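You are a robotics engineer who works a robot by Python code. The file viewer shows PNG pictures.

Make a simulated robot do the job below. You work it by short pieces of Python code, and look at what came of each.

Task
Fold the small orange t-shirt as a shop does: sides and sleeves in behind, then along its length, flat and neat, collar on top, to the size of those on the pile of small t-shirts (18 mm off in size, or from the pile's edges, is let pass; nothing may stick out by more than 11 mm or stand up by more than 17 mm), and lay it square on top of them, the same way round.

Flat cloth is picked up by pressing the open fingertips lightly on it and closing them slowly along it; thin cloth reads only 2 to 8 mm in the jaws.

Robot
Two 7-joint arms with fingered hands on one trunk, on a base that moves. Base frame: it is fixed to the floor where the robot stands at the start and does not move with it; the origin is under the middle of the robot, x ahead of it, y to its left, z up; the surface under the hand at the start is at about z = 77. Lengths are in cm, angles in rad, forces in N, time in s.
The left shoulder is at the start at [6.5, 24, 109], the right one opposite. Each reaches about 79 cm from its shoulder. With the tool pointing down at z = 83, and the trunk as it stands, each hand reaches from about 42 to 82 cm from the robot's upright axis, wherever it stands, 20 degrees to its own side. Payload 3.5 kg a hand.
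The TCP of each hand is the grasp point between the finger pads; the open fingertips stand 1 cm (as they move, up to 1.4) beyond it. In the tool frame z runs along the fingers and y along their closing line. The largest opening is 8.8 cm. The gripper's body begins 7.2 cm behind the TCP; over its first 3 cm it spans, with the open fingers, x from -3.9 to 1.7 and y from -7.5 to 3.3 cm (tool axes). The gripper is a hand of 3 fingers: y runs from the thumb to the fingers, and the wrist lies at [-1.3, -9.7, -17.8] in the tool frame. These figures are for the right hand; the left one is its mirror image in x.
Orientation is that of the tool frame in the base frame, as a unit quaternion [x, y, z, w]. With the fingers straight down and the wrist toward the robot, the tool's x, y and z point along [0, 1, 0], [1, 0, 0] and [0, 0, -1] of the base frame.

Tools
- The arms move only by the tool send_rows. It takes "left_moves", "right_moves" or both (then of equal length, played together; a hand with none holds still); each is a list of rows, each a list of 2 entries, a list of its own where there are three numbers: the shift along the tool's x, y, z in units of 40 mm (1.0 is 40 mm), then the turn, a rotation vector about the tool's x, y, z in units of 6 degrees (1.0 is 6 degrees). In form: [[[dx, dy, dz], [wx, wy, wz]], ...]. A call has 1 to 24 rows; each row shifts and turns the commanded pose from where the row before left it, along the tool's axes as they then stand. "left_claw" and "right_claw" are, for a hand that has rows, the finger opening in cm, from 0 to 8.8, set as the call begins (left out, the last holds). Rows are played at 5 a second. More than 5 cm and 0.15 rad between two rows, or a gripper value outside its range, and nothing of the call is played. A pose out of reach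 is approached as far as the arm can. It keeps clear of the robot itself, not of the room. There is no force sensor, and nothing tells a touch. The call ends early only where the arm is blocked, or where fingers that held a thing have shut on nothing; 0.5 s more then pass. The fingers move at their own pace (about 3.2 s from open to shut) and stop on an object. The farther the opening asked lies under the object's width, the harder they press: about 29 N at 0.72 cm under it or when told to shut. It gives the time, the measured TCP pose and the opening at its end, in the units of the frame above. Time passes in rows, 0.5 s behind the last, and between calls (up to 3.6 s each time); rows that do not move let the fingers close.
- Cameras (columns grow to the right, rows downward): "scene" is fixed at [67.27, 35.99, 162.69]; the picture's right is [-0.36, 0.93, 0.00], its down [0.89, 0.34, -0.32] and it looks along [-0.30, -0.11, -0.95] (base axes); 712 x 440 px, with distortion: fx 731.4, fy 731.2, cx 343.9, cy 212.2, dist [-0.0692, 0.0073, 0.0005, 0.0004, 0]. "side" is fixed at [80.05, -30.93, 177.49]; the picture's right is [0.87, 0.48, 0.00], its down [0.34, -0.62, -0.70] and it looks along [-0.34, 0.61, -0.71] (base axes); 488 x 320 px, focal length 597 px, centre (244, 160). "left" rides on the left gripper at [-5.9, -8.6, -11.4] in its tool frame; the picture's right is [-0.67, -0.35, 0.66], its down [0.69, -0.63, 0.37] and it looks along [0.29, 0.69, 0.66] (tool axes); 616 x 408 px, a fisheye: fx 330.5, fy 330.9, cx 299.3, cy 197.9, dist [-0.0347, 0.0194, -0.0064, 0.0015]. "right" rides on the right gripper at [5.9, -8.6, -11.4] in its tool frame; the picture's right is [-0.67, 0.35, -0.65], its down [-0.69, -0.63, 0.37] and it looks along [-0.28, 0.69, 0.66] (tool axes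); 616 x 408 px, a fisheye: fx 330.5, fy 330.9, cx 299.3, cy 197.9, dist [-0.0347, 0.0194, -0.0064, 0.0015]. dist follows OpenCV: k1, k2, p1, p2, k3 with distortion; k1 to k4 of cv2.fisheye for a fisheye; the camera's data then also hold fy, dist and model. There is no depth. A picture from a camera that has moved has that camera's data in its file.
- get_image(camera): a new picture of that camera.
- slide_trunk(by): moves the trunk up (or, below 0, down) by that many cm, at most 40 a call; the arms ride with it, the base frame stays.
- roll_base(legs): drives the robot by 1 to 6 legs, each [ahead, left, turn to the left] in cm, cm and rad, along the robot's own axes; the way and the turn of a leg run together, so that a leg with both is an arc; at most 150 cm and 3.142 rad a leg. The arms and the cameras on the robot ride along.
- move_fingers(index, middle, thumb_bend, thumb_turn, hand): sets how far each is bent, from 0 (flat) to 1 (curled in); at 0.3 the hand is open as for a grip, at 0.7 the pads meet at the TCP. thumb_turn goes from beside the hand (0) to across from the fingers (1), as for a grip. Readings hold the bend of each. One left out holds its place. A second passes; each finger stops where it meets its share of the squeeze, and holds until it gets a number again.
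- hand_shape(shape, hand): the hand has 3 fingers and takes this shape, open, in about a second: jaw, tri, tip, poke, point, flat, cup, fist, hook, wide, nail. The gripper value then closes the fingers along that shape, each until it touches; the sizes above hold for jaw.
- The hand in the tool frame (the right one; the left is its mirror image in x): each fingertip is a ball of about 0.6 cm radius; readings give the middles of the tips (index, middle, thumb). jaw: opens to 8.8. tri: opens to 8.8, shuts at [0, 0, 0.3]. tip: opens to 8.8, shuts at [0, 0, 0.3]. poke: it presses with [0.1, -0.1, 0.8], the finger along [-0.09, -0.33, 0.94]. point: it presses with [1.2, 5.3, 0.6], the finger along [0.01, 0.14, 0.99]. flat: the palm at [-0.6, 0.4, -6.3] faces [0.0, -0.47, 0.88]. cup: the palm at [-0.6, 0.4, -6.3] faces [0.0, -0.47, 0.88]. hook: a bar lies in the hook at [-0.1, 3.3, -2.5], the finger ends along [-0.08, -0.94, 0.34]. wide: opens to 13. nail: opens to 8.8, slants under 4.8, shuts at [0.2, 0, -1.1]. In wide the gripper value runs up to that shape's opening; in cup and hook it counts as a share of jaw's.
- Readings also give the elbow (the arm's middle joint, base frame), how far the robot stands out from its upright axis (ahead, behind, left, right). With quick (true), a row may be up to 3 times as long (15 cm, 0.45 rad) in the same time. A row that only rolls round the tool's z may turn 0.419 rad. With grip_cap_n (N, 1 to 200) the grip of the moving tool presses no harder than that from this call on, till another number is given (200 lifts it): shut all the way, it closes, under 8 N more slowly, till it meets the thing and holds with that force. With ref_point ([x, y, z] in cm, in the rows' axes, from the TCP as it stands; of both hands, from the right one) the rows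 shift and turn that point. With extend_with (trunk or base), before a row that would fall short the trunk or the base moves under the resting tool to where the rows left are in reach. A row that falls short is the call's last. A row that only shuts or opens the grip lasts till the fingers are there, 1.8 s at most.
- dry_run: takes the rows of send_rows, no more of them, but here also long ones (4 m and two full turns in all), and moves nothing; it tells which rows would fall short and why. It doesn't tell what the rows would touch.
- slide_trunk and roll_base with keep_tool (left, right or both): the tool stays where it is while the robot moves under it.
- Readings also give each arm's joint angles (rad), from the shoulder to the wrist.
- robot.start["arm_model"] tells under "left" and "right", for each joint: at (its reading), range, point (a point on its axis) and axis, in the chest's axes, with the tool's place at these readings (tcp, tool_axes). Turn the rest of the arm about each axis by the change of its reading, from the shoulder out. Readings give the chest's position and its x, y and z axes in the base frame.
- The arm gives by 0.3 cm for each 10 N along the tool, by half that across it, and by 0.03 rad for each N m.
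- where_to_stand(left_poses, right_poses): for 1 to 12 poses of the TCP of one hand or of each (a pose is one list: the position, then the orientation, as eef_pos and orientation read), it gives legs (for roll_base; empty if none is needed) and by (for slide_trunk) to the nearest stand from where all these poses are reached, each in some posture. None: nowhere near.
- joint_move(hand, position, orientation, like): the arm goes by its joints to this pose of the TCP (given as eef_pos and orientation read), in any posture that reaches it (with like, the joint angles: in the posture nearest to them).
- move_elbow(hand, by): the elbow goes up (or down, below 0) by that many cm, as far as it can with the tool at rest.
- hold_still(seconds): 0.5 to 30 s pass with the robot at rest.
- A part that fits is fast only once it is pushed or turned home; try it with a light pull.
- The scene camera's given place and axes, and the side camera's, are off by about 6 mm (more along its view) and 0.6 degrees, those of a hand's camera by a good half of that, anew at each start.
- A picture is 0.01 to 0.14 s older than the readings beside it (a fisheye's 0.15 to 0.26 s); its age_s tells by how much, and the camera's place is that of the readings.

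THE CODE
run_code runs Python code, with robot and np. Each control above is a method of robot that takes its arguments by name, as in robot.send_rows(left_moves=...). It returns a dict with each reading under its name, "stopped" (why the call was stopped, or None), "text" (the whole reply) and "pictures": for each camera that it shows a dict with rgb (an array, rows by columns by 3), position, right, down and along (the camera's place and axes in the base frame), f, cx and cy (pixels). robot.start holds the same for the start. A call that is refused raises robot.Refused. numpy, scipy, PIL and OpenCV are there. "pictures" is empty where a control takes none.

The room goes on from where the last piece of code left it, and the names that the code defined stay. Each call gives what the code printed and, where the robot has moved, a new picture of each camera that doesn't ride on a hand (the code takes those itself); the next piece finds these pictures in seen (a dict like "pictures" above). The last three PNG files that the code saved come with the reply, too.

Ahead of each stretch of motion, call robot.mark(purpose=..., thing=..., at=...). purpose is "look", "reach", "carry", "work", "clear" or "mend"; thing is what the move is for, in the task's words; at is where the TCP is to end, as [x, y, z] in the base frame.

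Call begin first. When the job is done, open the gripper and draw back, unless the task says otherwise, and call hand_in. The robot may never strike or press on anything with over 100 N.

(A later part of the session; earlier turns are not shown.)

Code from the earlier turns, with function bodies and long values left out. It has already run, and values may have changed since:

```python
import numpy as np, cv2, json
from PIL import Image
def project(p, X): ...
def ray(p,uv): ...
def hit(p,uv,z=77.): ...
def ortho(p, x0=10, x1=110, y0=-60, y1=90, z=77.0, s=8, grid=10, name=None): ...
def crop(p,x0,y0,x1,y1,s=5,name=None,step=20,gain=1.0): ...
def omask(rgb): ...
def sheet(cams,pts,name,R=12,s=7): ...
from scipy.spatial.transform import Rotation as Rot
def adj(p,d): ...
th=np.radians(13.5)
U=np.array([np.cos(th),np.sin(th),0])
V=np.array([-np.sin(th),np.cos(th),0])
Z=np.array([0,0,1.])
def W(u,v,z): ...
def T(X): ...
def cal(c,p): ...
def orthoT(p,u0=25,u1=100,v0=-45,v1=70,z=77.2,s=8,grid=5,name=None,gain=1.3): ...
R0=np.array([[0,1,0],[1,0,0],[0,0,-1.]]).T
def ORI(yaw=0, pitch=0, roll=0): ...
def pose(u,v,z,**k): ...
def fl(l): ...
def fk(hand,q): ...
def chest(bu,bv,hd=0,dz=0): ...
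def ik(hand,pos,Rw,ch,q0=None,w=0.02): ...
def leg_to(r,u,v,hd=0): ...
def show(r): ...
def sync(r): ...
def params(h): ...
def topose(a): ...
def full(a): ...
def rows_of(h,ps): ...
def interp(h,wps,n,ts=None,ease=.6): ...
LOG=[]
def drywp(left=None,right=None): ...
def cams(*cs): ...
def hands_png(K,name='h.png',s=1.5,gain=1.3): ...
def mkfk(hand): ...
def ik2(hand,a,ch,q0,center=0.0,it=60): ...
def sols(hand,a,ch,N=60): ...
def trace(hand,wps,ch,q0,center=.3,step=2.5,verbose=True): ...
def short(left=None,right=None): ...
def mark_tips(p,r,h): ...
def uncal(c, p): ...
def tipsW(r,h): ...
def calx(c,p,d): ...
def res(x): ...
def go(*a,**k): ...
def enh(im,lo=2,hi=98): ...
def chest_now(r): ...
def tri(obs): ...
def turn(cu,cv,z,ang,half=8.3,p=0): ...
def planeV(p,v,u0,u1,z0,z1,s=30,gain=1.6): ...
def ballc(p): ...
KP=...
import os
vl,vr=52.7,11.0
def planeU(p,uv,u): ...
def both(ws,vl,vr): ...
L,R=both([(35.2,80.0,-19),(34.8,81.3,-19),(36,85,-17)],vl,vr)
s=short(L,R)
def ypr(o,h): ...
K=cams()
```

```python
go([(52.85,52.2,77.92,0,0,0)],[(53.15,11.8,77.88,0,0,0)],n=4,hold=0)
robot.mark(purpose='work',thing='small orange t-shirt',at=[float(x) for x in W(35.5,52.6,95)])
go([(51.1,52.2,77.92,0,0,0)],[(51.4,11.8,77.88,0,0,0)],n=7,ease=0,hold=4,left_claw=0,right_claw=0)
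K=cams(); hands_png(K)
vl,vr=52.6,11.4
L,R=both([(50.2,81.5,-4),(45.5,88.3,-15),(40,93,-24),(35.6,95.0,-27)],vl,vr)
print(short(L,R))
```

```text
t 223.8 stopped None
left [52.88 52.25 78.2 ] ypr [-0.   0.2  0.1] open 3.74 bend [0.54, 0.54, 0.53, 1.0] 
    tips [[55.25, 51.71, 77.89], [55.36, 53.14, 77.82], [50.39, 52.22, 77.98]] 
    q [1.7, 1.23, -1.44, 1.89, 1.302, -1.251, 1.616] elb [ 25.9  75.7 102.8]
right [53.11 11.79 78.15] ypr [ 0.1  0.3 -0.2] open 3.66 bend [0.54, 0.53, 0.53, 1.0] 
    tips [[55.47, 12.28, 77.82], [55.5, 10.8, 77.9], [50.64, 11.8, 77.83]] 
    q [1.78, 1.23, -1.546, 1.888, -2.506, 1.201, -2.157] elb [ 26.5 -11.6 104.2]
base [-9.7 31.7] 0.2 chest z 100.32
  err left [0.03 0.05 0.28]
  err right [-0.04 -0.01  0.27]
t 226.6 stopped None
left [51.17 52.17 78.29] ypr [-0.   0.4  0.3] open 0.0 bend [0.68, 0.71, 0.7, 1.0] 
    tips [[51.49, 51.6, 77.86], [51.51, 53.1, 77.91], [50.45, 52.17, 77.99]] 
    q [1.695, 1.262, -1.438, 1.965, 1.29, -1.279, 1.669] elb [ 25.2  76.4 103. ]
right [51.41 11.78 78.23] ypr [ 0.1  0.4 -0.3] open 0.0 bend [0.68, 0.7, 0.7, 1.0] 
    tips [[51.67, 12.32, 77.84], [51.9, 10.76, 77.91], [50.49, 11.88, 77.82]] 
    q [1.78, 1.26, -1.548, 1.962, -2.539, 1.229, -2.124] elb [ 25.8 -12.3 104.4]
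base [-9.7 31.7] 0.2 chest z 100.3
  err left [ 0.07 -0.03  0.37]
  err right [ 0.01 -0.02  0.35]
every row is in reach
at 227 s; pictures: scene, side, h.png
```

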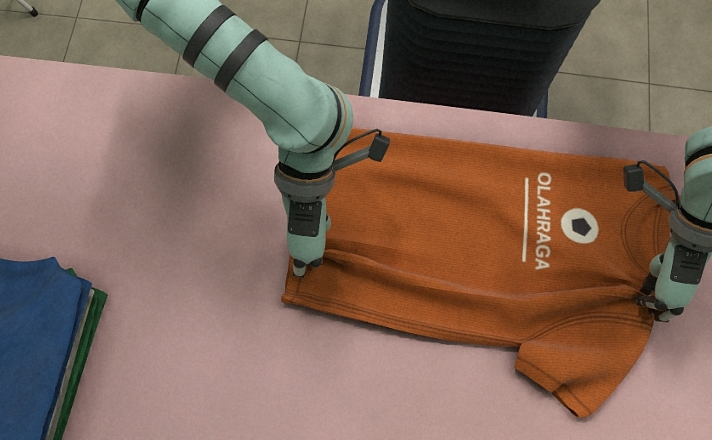

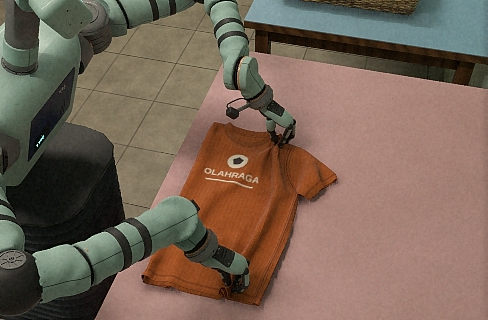

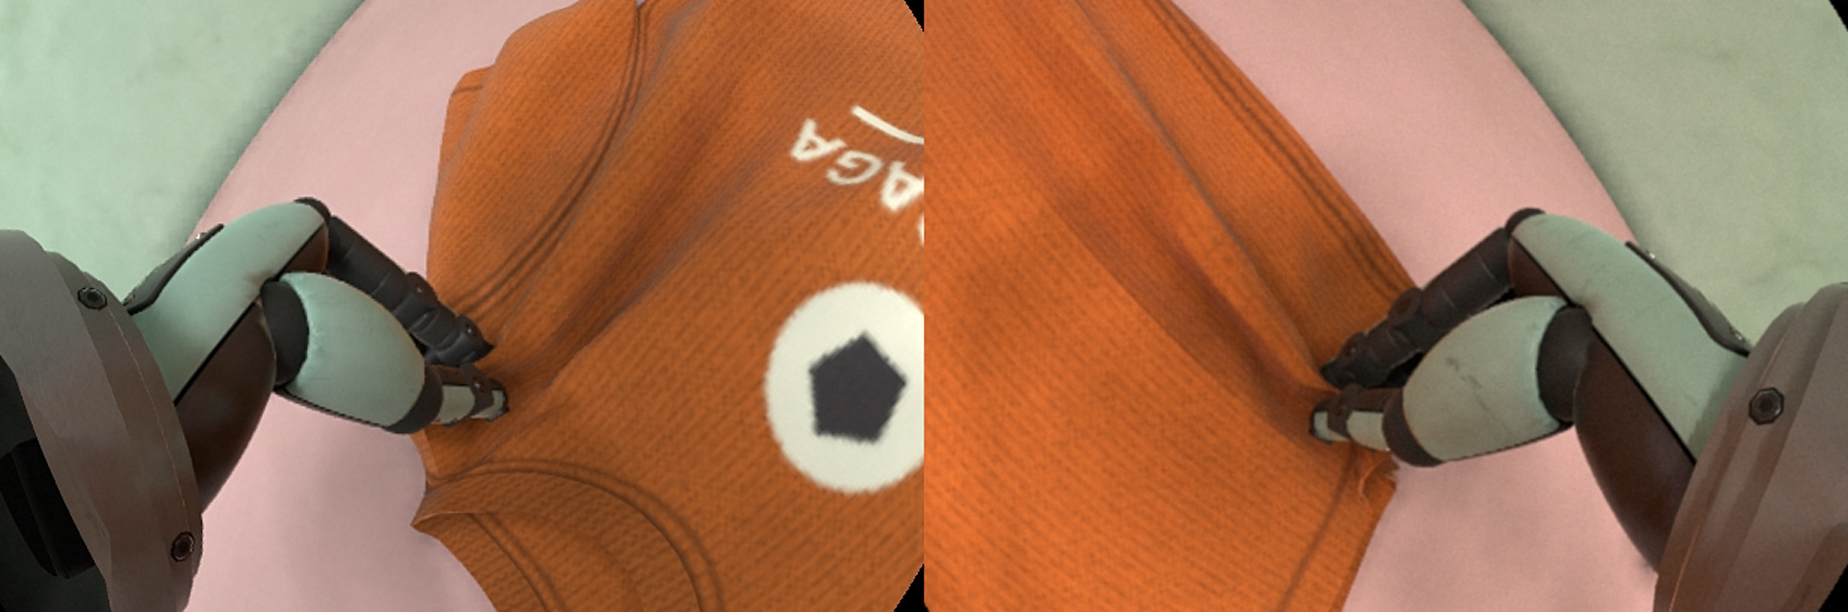

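```python
vl,vr=52.7,11.3
L,R=both([(50.2,81.5,-4),(45.5,88.3,-15),(40,93,-24),(35.6,95.0,-27)],vl,vr)
go(L,R,n=18,hold=2)
K=cams(); hands_png(K)
crop(K['side'],120,40,340,320,s=4,name='b.png',gain=1.6)
crop(K['scene'],260,20,712,300,s=3,name='a.png',gain=1.6)
```

```text
t 231.1 stopped None
left [35.59 52.68 95.06] ypr [  0.4 -27.    0.3] open 0.0 bend [0.68, 0.71, 0.7, 1.0] 
    tips [[35.8, 52.08, 94.54], [35.58, 53.52, 94.62], [34.81, 52.67, 95.12]] 
    q [2.218, 1.492, -1.45, 2.119, 2.464, -1.857, 1.691] elb [ 19.3  78.1 113.2]
right [35.56 11.32 94.99] ypr [ -0.3 -26.8  -0.2] open 0.0 bend [0.7, 0.7, 0.7, 1.0] 
    tips [[35.57, 11.9, 94.53], [35.83, 10.3, 94.48], [34.55, 11.43, 95.05]] 
    q [2.204, 1.491, -1.428, 2.131, -1.864, 1.862, -2.608] elb [ 19.8 -14.5 113.1]
base [-9.7 31.7] 0.2 chest z 100.36
  err left [-0.01 -0.02  0.06]
  err right [-0.04  0.02 -0.01]
at 232 s; pictures: scene, side, h.png, b.png, a.png
```

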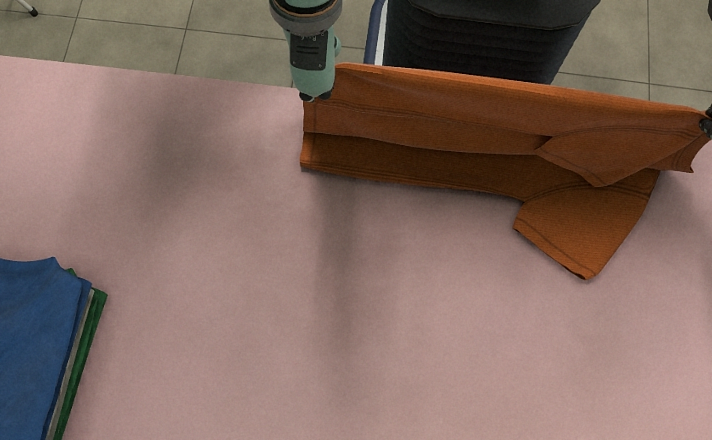

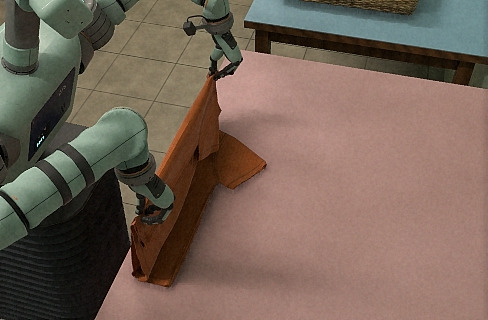

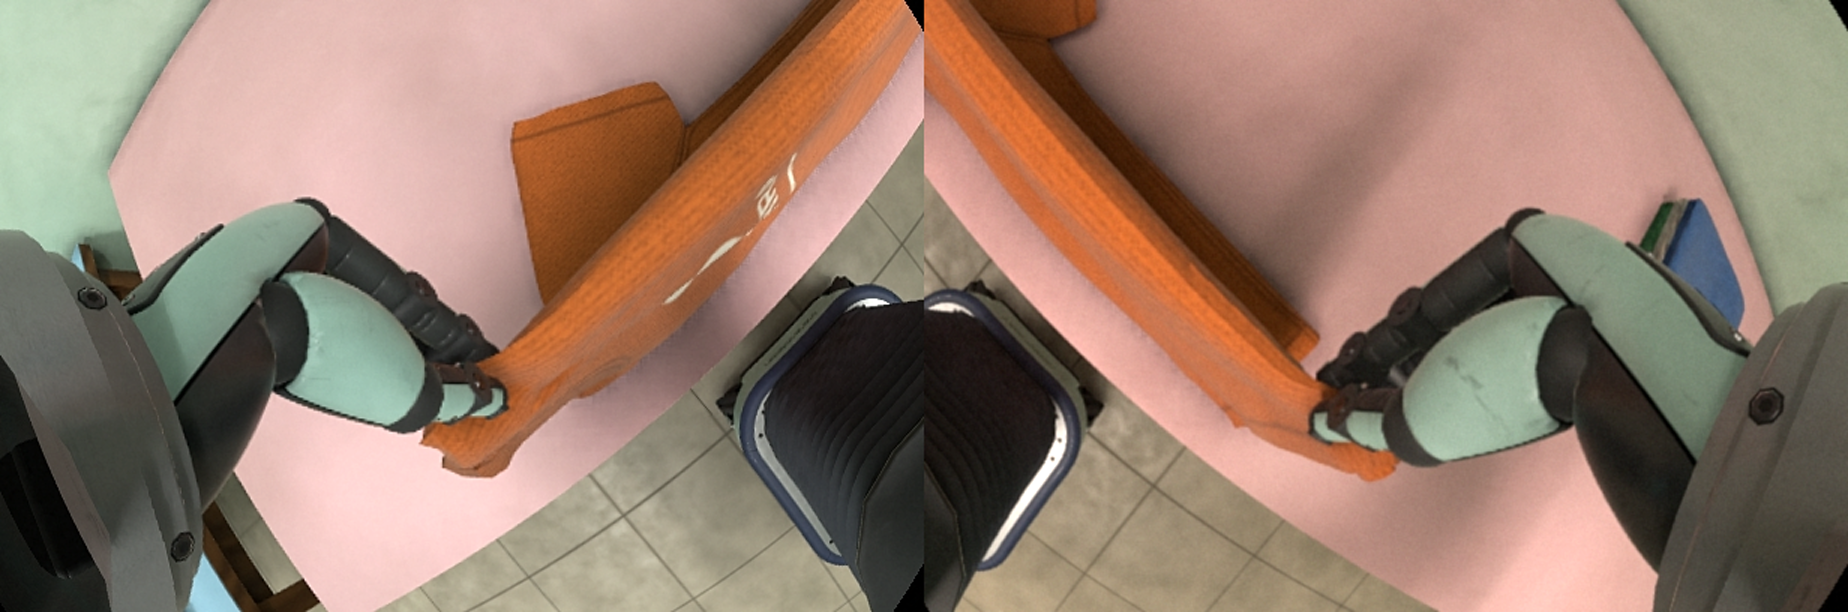

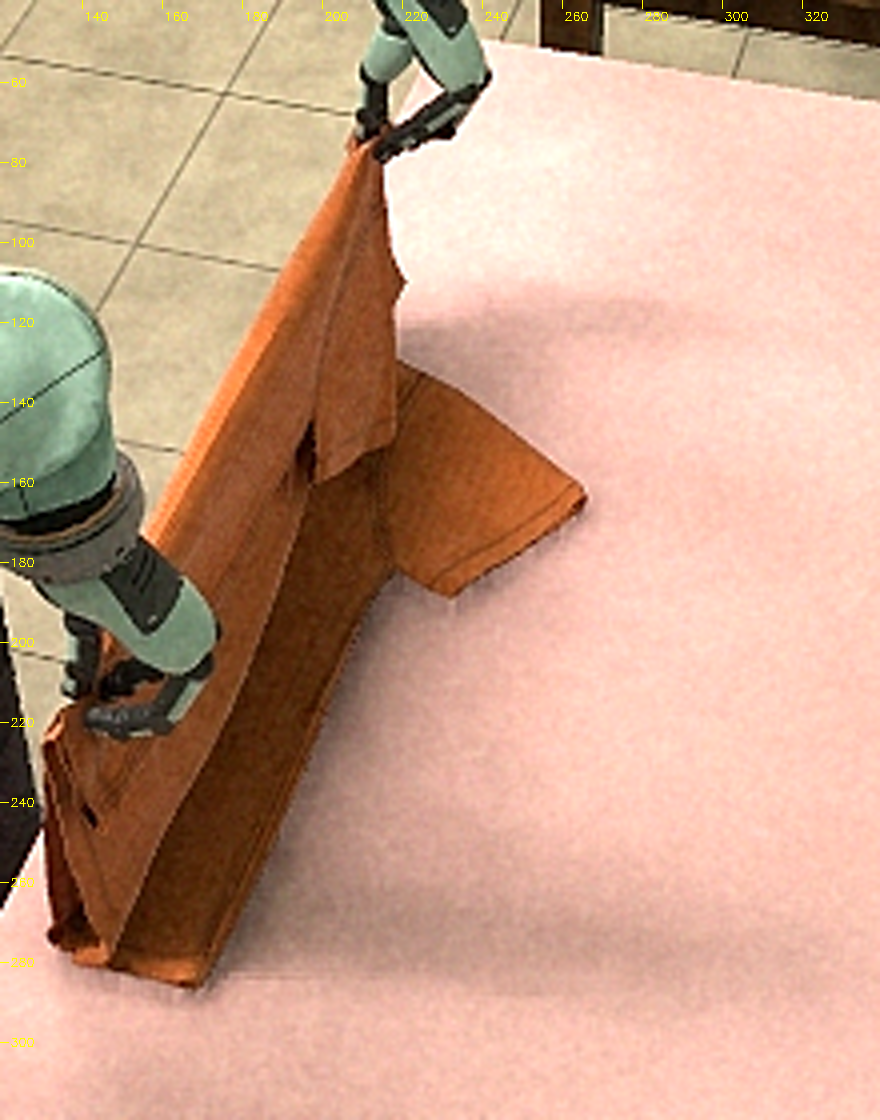

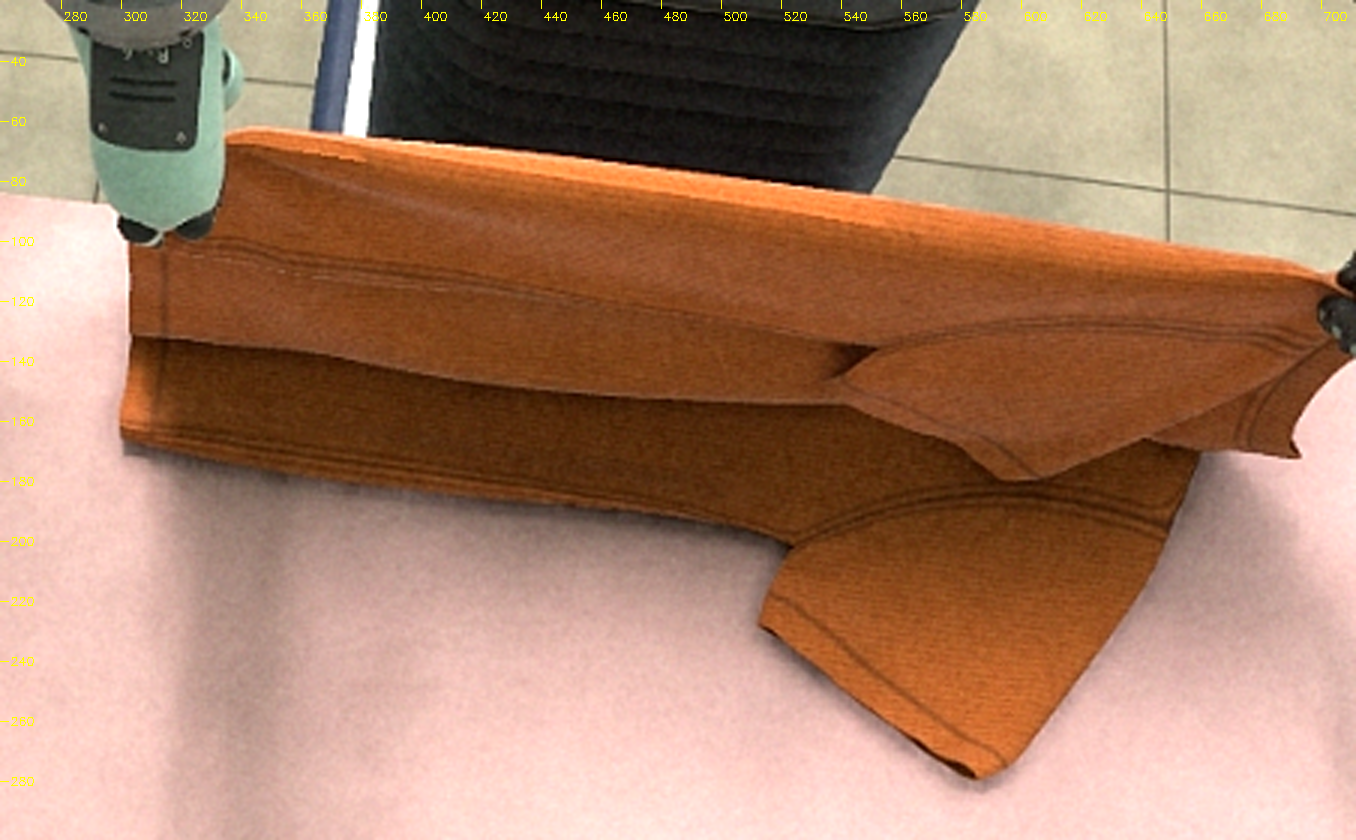

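```python
print('loop bottom',tri([(K['scene'],(304,132)),(K['side'],(147,280))]))
print('seam',tri([(K['scene'],(303,99)),(K['side'],(142,245))]))
print('B flap corner',tri([(K['scene'],(300,165)),(K['side'],(170,286))]))
crop(K['side'],115,195,195,300,s=11,name='b.png',gain=2.0)
import json
fs=sorted(f for f in os.listdir('pics') if f.endswith('side.json'))
print(json.load(open('pics/'+fs[20])))
```

```text
loop bottom (array([35.23,  8.31, 77.92]), [0.7, 0.4])
seam (array([35.59,  8.87, 88.44]), [3.2, 1.9])
B flap corner (array([39.8 ,  8.47, 77.57]), [0.1, 0.1])
{'position': [80.05, -30.93, 177.49], 'right': [0.8748, 0.4845, 0.0], 'down': [0.345, -0.6229, -0.7021], 'along': [-0.3402, 0.6142, -0.712], 'f': 597.1, 'cx': 244.0, 'cy': 160.0, 'age_s': 0.06}
at 232 s; pictures: b.png
```

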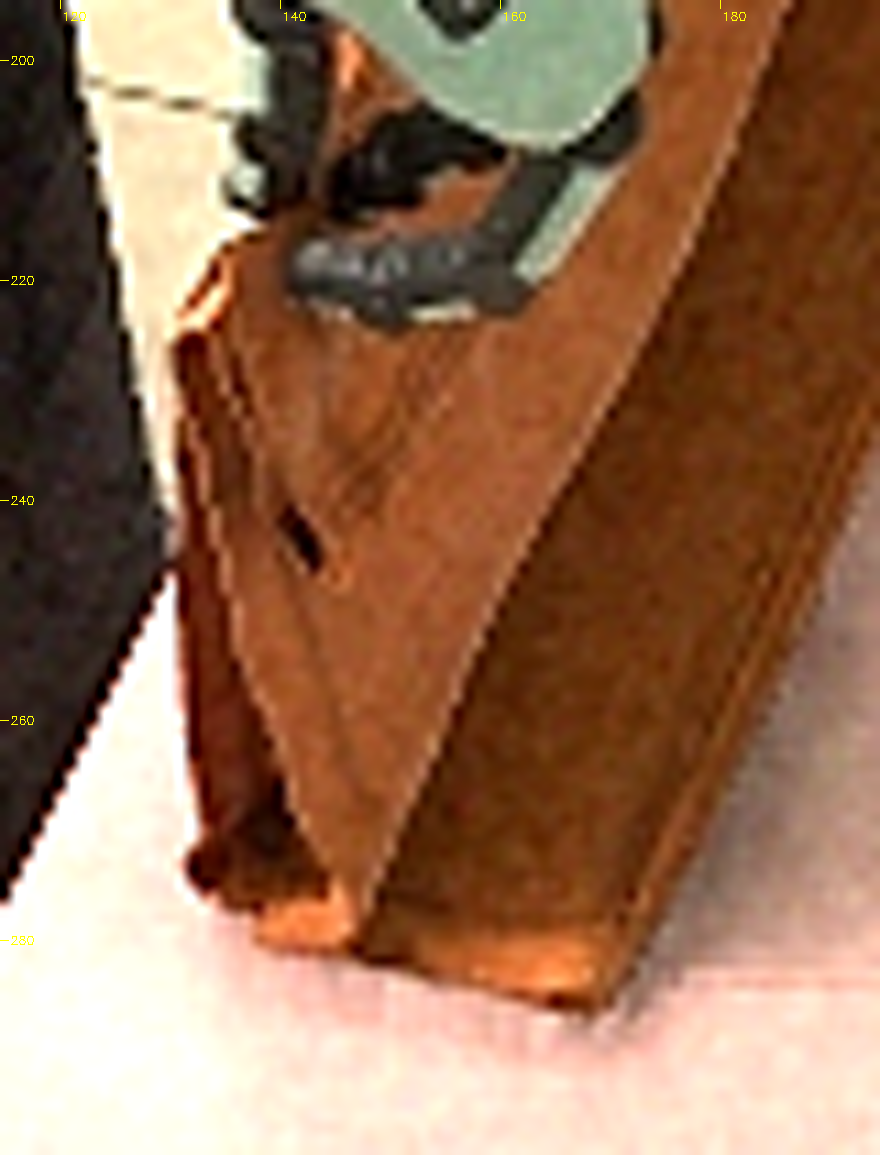

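```python
L=[(40,vl,90.8,0,-28,0),(45.6,vl,85.2,0,-28,0),(51.4,vl-.1,80.0,0,-20,0),(52.0,vl-.1,79.35,0,-16,0)]
R=[(40,vr,90.8,0,-28,0),(45.6,vr,85.2,0,-28,0),(51.6,vr+.1,80.0,0,-20,0),(52.3,vr+.1,79.35,0,-16,0)]
s=short(L,R); print(s)
if s.startswith('every'):
    go(L,R,n=22,hold=1)
    K=cams(); hands_png(K)
    orthoT(K['scene'],28,64,2,62,z=77.9,s=22,grid=2,name='a.png',gain=1.6)
```

```text
every row is in reach
t 236.6 stopped None
left [52.07 52.59 79.41] ypr [  0.  -15.9   0.1] open 0.0 bend [0.68, 0.71, 0.7, 1.0] 
    tips [[52.38, 51.99, 78.94], [52.16, 53.43, 78.97], [51.3, 52.59, 79.32]] 
    q [1.777, 1.175, -1.431, 1.695, 1.761, -1.4, 1.384] elb [ 27.2  74.1 104. ]
right [52.29 11.4  79.39] ypr [ -0.  -15.9  -0.2] open 0.0 bend [0.7, 0.7, 0.7, 1.0] 
    tips [[52.42, 12.01, 78.91], [52.53, 10.3, 78.8], [51.29, 11.5, 79.26]] 
    q [1.854, 1.175, -1.539, 1.691, -2.119, 1.337, -2.515] elb [ 27.6  -9.9 105.4]
base [-9.7 31.7] 0.2 chest z 100.36
  err left [ 0.07 -0.01  0.06]
  err right [-0.01 -0.    0.04]
at 237 s; pictures: scene, side, h.png, a.png
```

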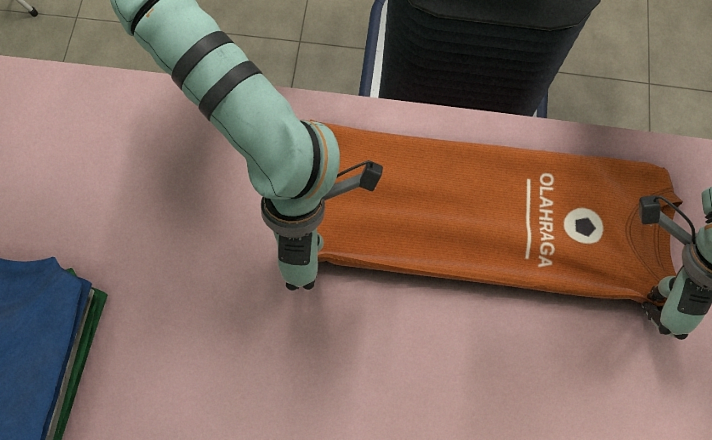

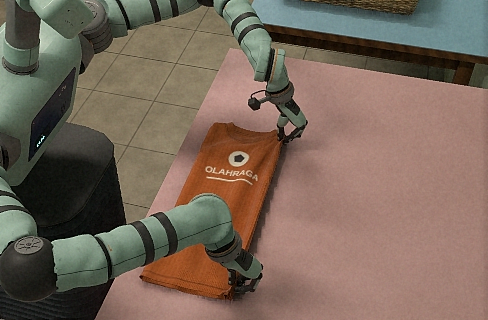

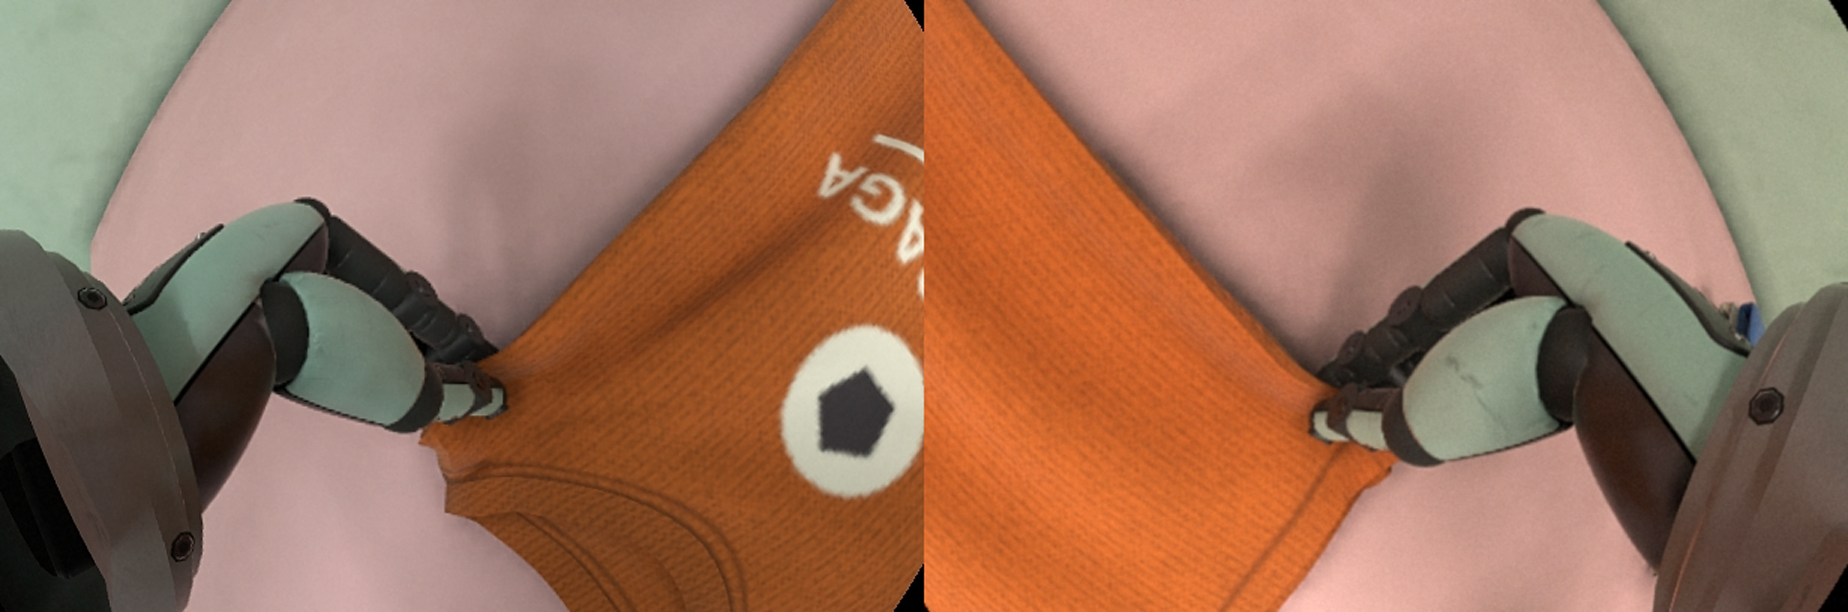

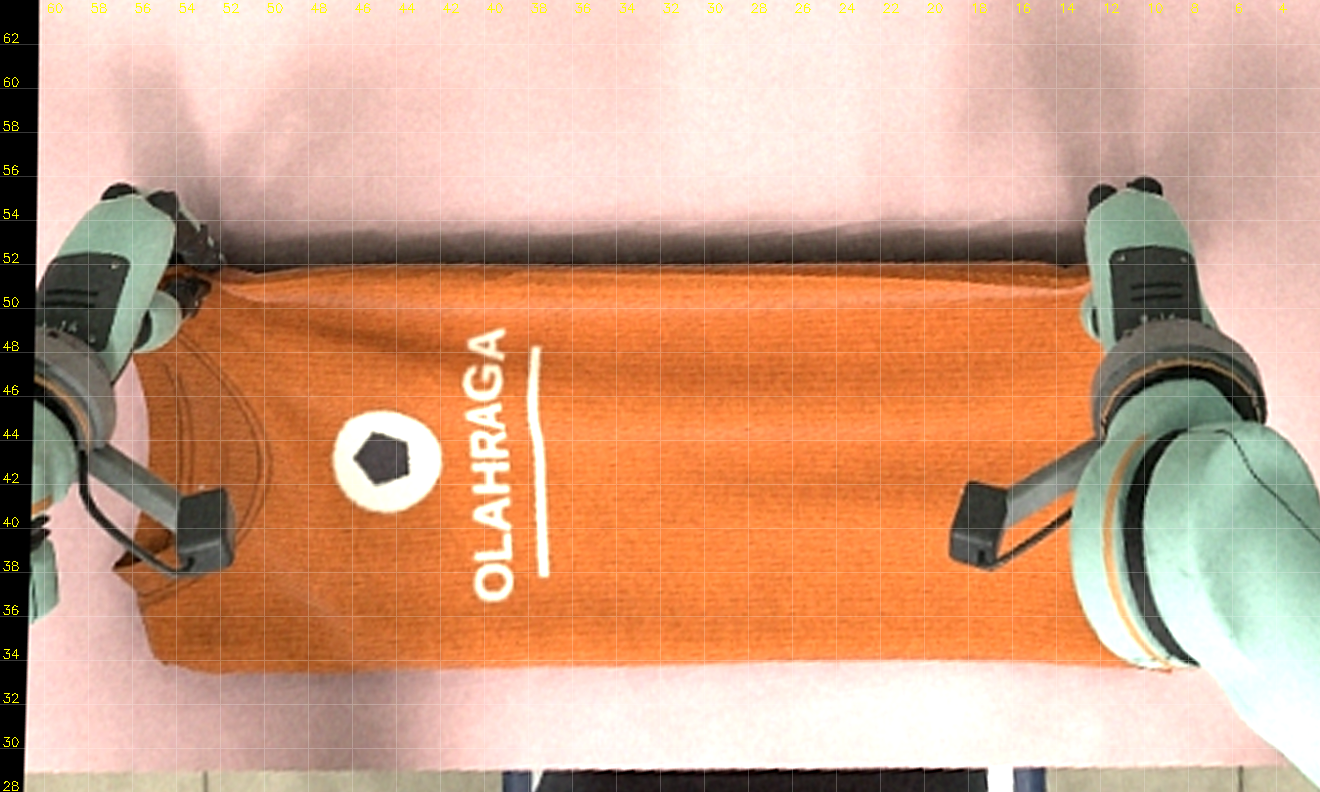

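```python
robot.mark(purpose='clear',thing='small orange t-shirt',at=[float(x) for x in W(54.2,52.6,84)])
L=[(53.6,52.6,80.3,0,-13,0),(54.2,52.6,81.5,0,-11,0),(54.2,52.2,84.5,-3,-8,0)]
R=[(53.9,11.4,80.3,0,-13,0),(54.5,11.4,81.5,0,-11,0),(54.2,11.6,84.5,-3,-8,0)]
go(L,R,n=11,ease=0,ts=np.array([0,.45,.72,1]),left_claw=5,right_claw=5)
K=cams()
orthoT(K['scene'],28,64,2,62,z=78.1,s=22,grid=2,name='a.png',gain=1.6)
orthoT(K['side'],28,64,2,62,z=78.1,s=22,grid=2,name='b.png',gain=1.6)
print(type(KP),list(KP.keys()),[np.round(T(KP[k]['position']),1) for k in KP])
```

```text
t 239.3 stopped None
left [54.23 52.18 84.54] ypr [-3.  -8.   0.1] open 4.84 bend [0.47, 0.47, 0.5, 1.0] 
    tips [[57.25, 51.55, 83.8], [57.28, 53.05, 83.84], [51.08, 52.36, 84.76]] 
    q [1.854, 1.211, -1.407, 1.714, 1.716, -1.368, 1.337] elb [ 26.7  74.3 106. ]
right [54.16 11.55 84.55] ypr [-3.2 -7.8  0.1] open 4.98 bend [0.47, 0.47, 0.47, 1.0] 
    tips [[57.22, 11.92, 83.91], [57.08, 10.48, 83.84], [50.92, 11.7, 84.7]] 
    q [1.934, 1.211, -1.517, 1.735, -2.21, 1.368, -2.421] elb [ 26.9 -10.3 107.5]
base [-9.7 31.7] 0.2 chest z 100.31
  err left [ 0.03 -0.02  0.04]
  err right [-0.04 -0.05  0.05]
<class 'dict'> ['scene', 'left', 'right'] [array([ 74. ,  18.9, 163.5]), array([ 48. , -12.2, 113.7]), array([ 48.9, -34. , 113.2])]
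at 239 s; pictures: scene, side, a.png, b.png
```

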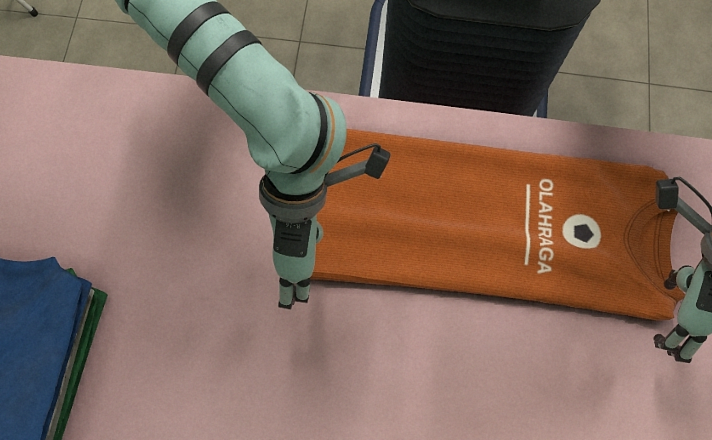

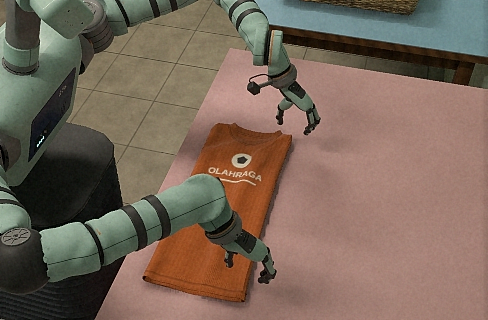

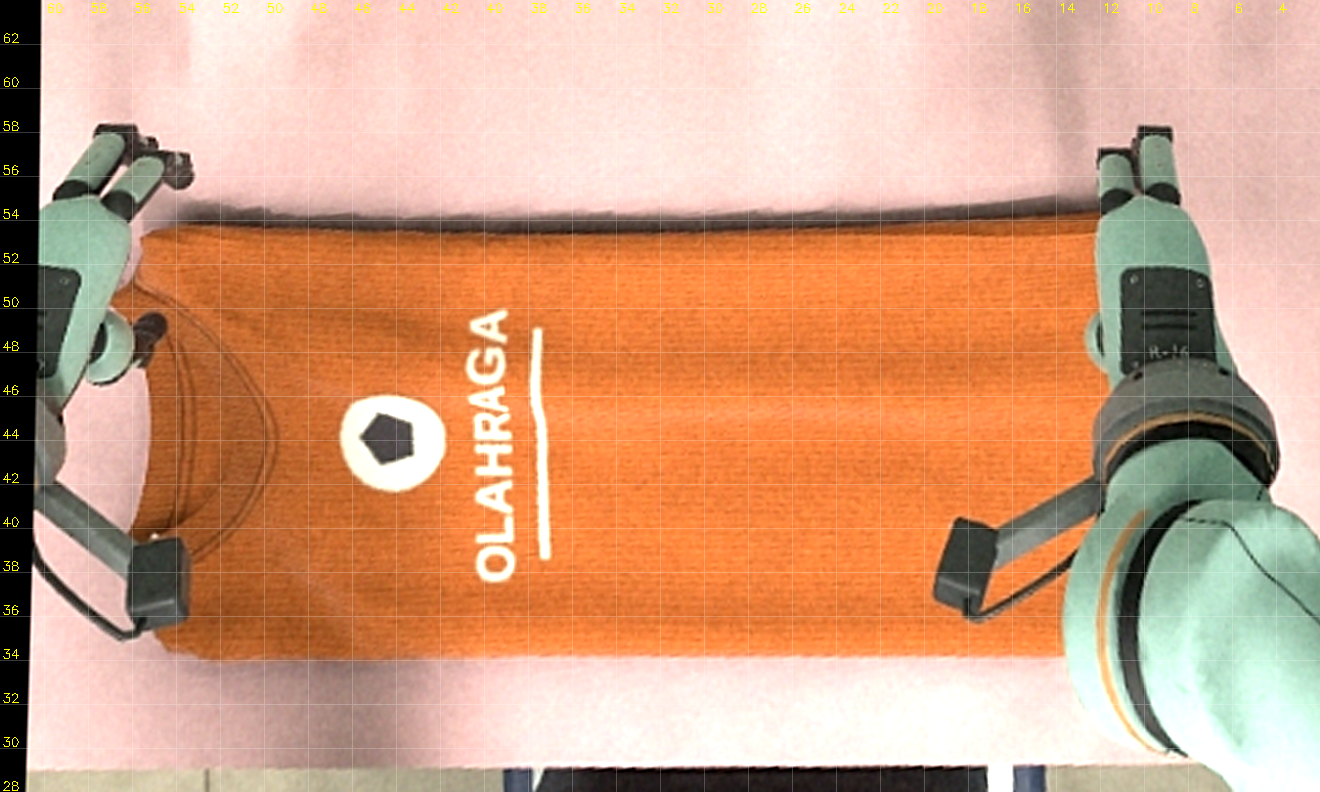

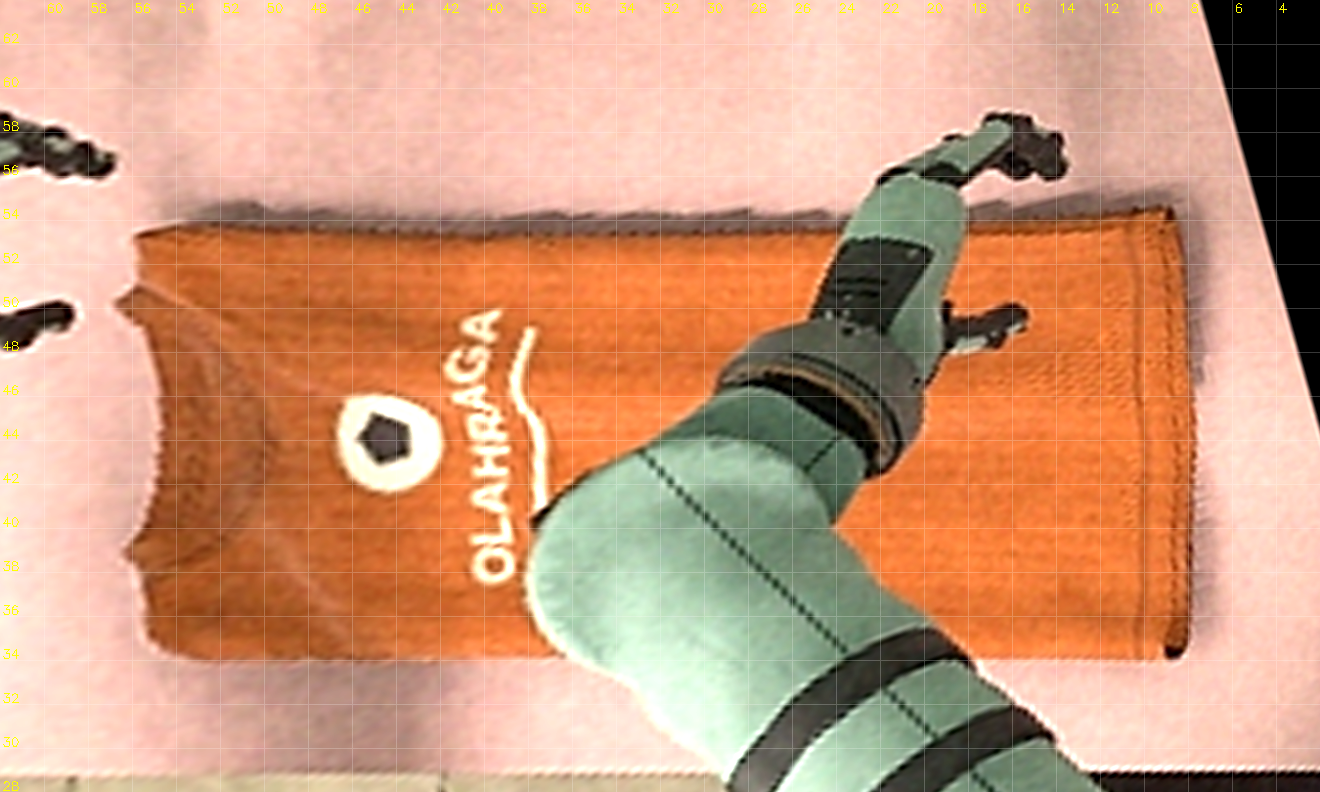

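```python
hands_png(K)
crop(K['side'],130,110,310,315,s=5,name='b.png',gain=1.7)
def lineprof(pa,pb,u0,u1,vwin,zs=np.arange(77.2,81.5,.1),step=.5):
    out=[]
    for u in np.arange(u0,u1,step):
        cs=[]
        for p in(pa,pb):
            vs=np.arange(vwin[0],vwin[1],.04)
            uv=project(p,u*U+vs[:,None]*V+78.1*Z).astype(np.float32)
            g=cv2.remap(p['rgb'],uv[None,:,0],uv[None,:,1],cv2.INTER_LINEAR)[0,:,2].astype(float)
            # lowest-v bright peak
            idx=np.where(g>g.min()+.6*(g.max()-g.min()))[0]
            if g.max()-g.min()<25: cs=None;break
            j=idx[0]; k=j
            while k+1 in idx: k+=1
            cs.append(uv[(j+k)//2])
        if cs: out.append(tri([(pa,cs[0]),(pb,cs[1])])[0])
    return np.array(out)
print(lineprof(K['scene'],K['side'],40.5,49,(36,40)))
```

```text
[[40.1  37.52 76.97]
 [40.44 37.62 76.49]
 [41.57 37.24 78.34]
 [42.05 37.29 78.28]
 [42.55 37.29 78.28]
 [43.05 37.33 78.28]
 [43.51 37.35 78.16]
 [44.07 37.28 78.34]
 [44.59 37.3  78.4 ]
 [45.15 37.33 78.64]
 [45.77 37.41 79.05]
 [46.35 37.38 79.34]
 [46.86 37.41 79.4 ]
 [47.35 37.37 79.4 ]
 [47.8  37.41 79.22]
 [48.23 37.42 78.99]
 [48.67 37.43 78.76]]
at 239 s; pictures: h.png, b.png
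```

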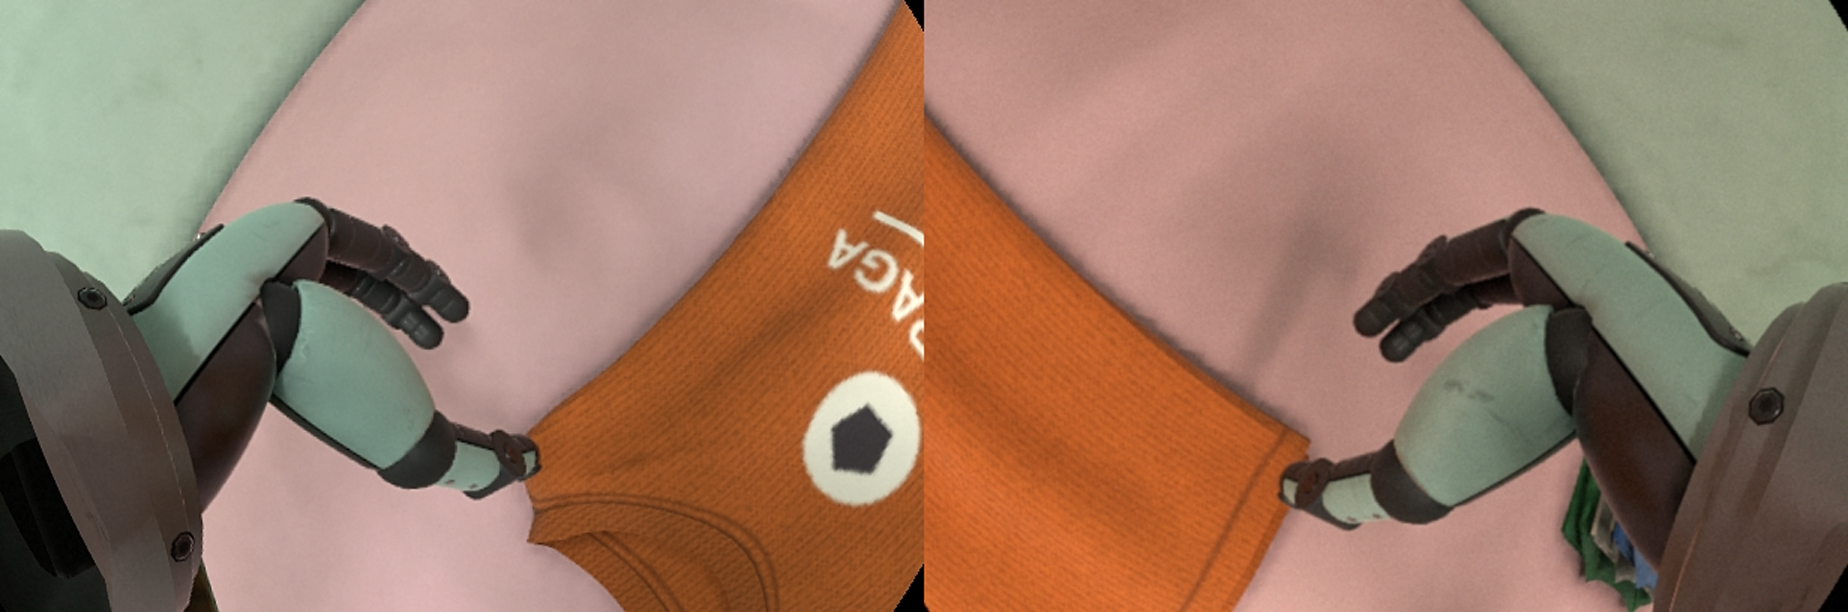

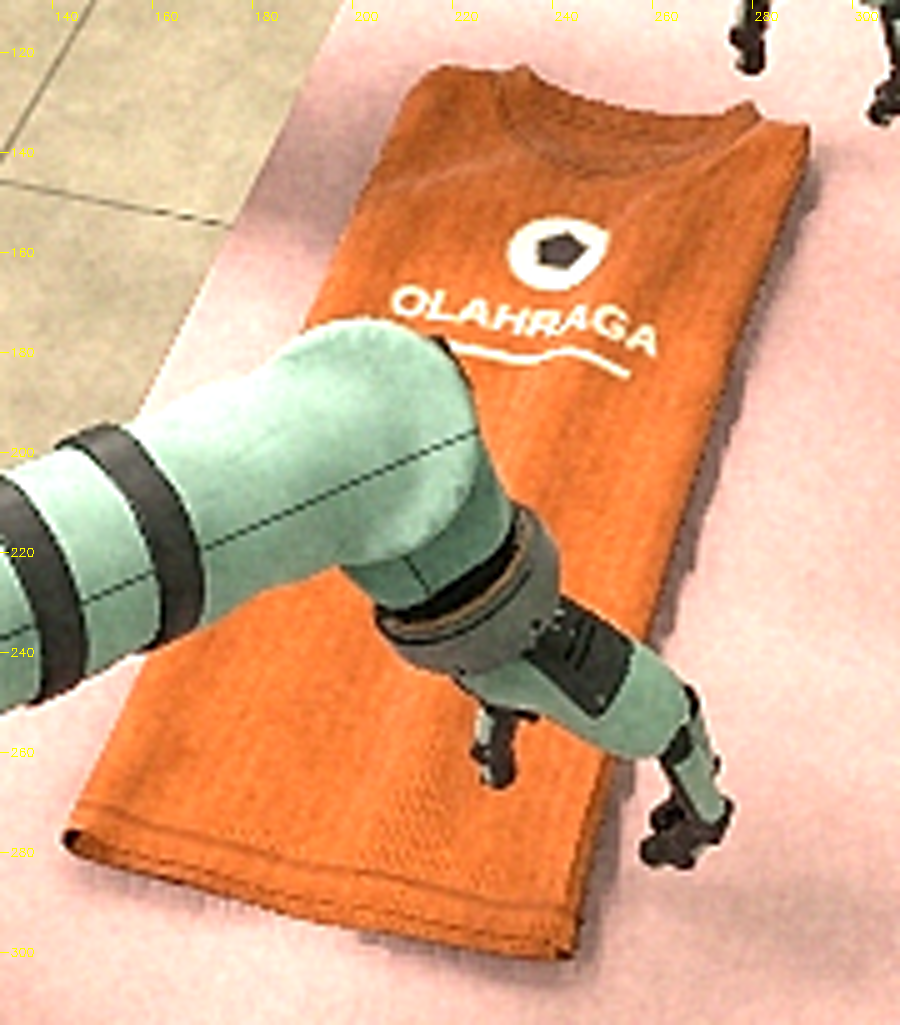

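```python
import json
def loadp(n,c):
    d=json.load(open(f'pics/{n:03d}_{c}.json')); p={k:(np.array(v) if isinstance(v,list) else v) for k,v in d.items()}
    p['rgb']=np.array(Image.open(f'pics/{n:03d}_{c}.png').convert('RGB')); return cal(c,p)
res=[]
for f in sorted(os.listdir('pics')):
    if f.endswith('left.json') or f.endswith('right.json'):
        n=int(f[:3]); c=f[4:-5]
        p=loadp(n,c); rgb=p['rgb'].astype(int)
        blue=((rgb[...,2]>rgb[...,0]+20)&(rgb[...,2]>rgb[...,1]+12)&(rgb[...,2]<130)).sum()
        if blue>5000: res.append((n,c,int(blue),np.round(T(p['position']),1).tolist()))
for x in res: print(x)
```

```text
(0, 'right', 7500, [38.6, 5.8, 120.7])
(3, 'right', 7497, [38.6, 5.8, 120.7])
(38, 'right', 5060, [38.5, 5.9, 112.9])
(188, 'right', 5200, [44.9, 29.0, 120.3])
(237, 'left', 6147, [52.6, -20.1, 95.8])
(247, 'left', 13070, [61.0, -17.1, 108.2])
(248, 'right', 10661, [46.9, -27.0, 107.2])
(252, 'left', 13051, [61.0, -17.1, 108.2])
(253, 'right', 10726, [46.9, -27.0, 107.2])
(255, 'left', 13079, [61.0, -17.1, 108.2])
(256, 'right', 23908, [50.3, -23.8, 98.8])
(259, 'left', 12820, [61.0, -17.1, 108.2])
(260, 'right', 28635, [50.9, -23.9, 95.4])
(263, 'left', 9553, [59.5, -15.7, 113.2])
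(264, 'right', 30477, [50.9, -23.9, 95.4])
(267, 'left', 8727, [60.5, -13.6, 115.7])
(268, 'right', 31467, [50.9, -23.9, 95.3])
(272, 'left', 8788, [60.5, -13.6, 115.7])
(273, 'right', 31069, [50.9, -23.9, 95.3])
(307, 'left', 7135, [52.2, -7.8, 125.6])
(423, 'right', 6932, [46.9, 16.8, 106.0])
at 239 s; pictures: none, as the robot has not moved
```

```python
ims=[]
for n,c in[(0,'right'),(38,'right'),(188,'right'),(423,'right'),(307,'left'),(308,'right')]:
    try:
        p=loadp(n,c); im=orthoT(p,52,86,-38,-8,z=82.8,s=18,grid=2,gain=1.9)
        cv2.putText(im,f"{n} {np.round(T(p['position']))}",(150,600),0,.6,(0,255,255),2); ims.append(im)
    except Exception as e: print(n,e)
while len(ims)<6: ims.append(ims[0]*0)
Image.fromarray(np.vstack([np.hstack(ims[:3]),np.hstack(ims[3:])])).save('a.png')
```

```text
at 239 s; pictures: a.png
```

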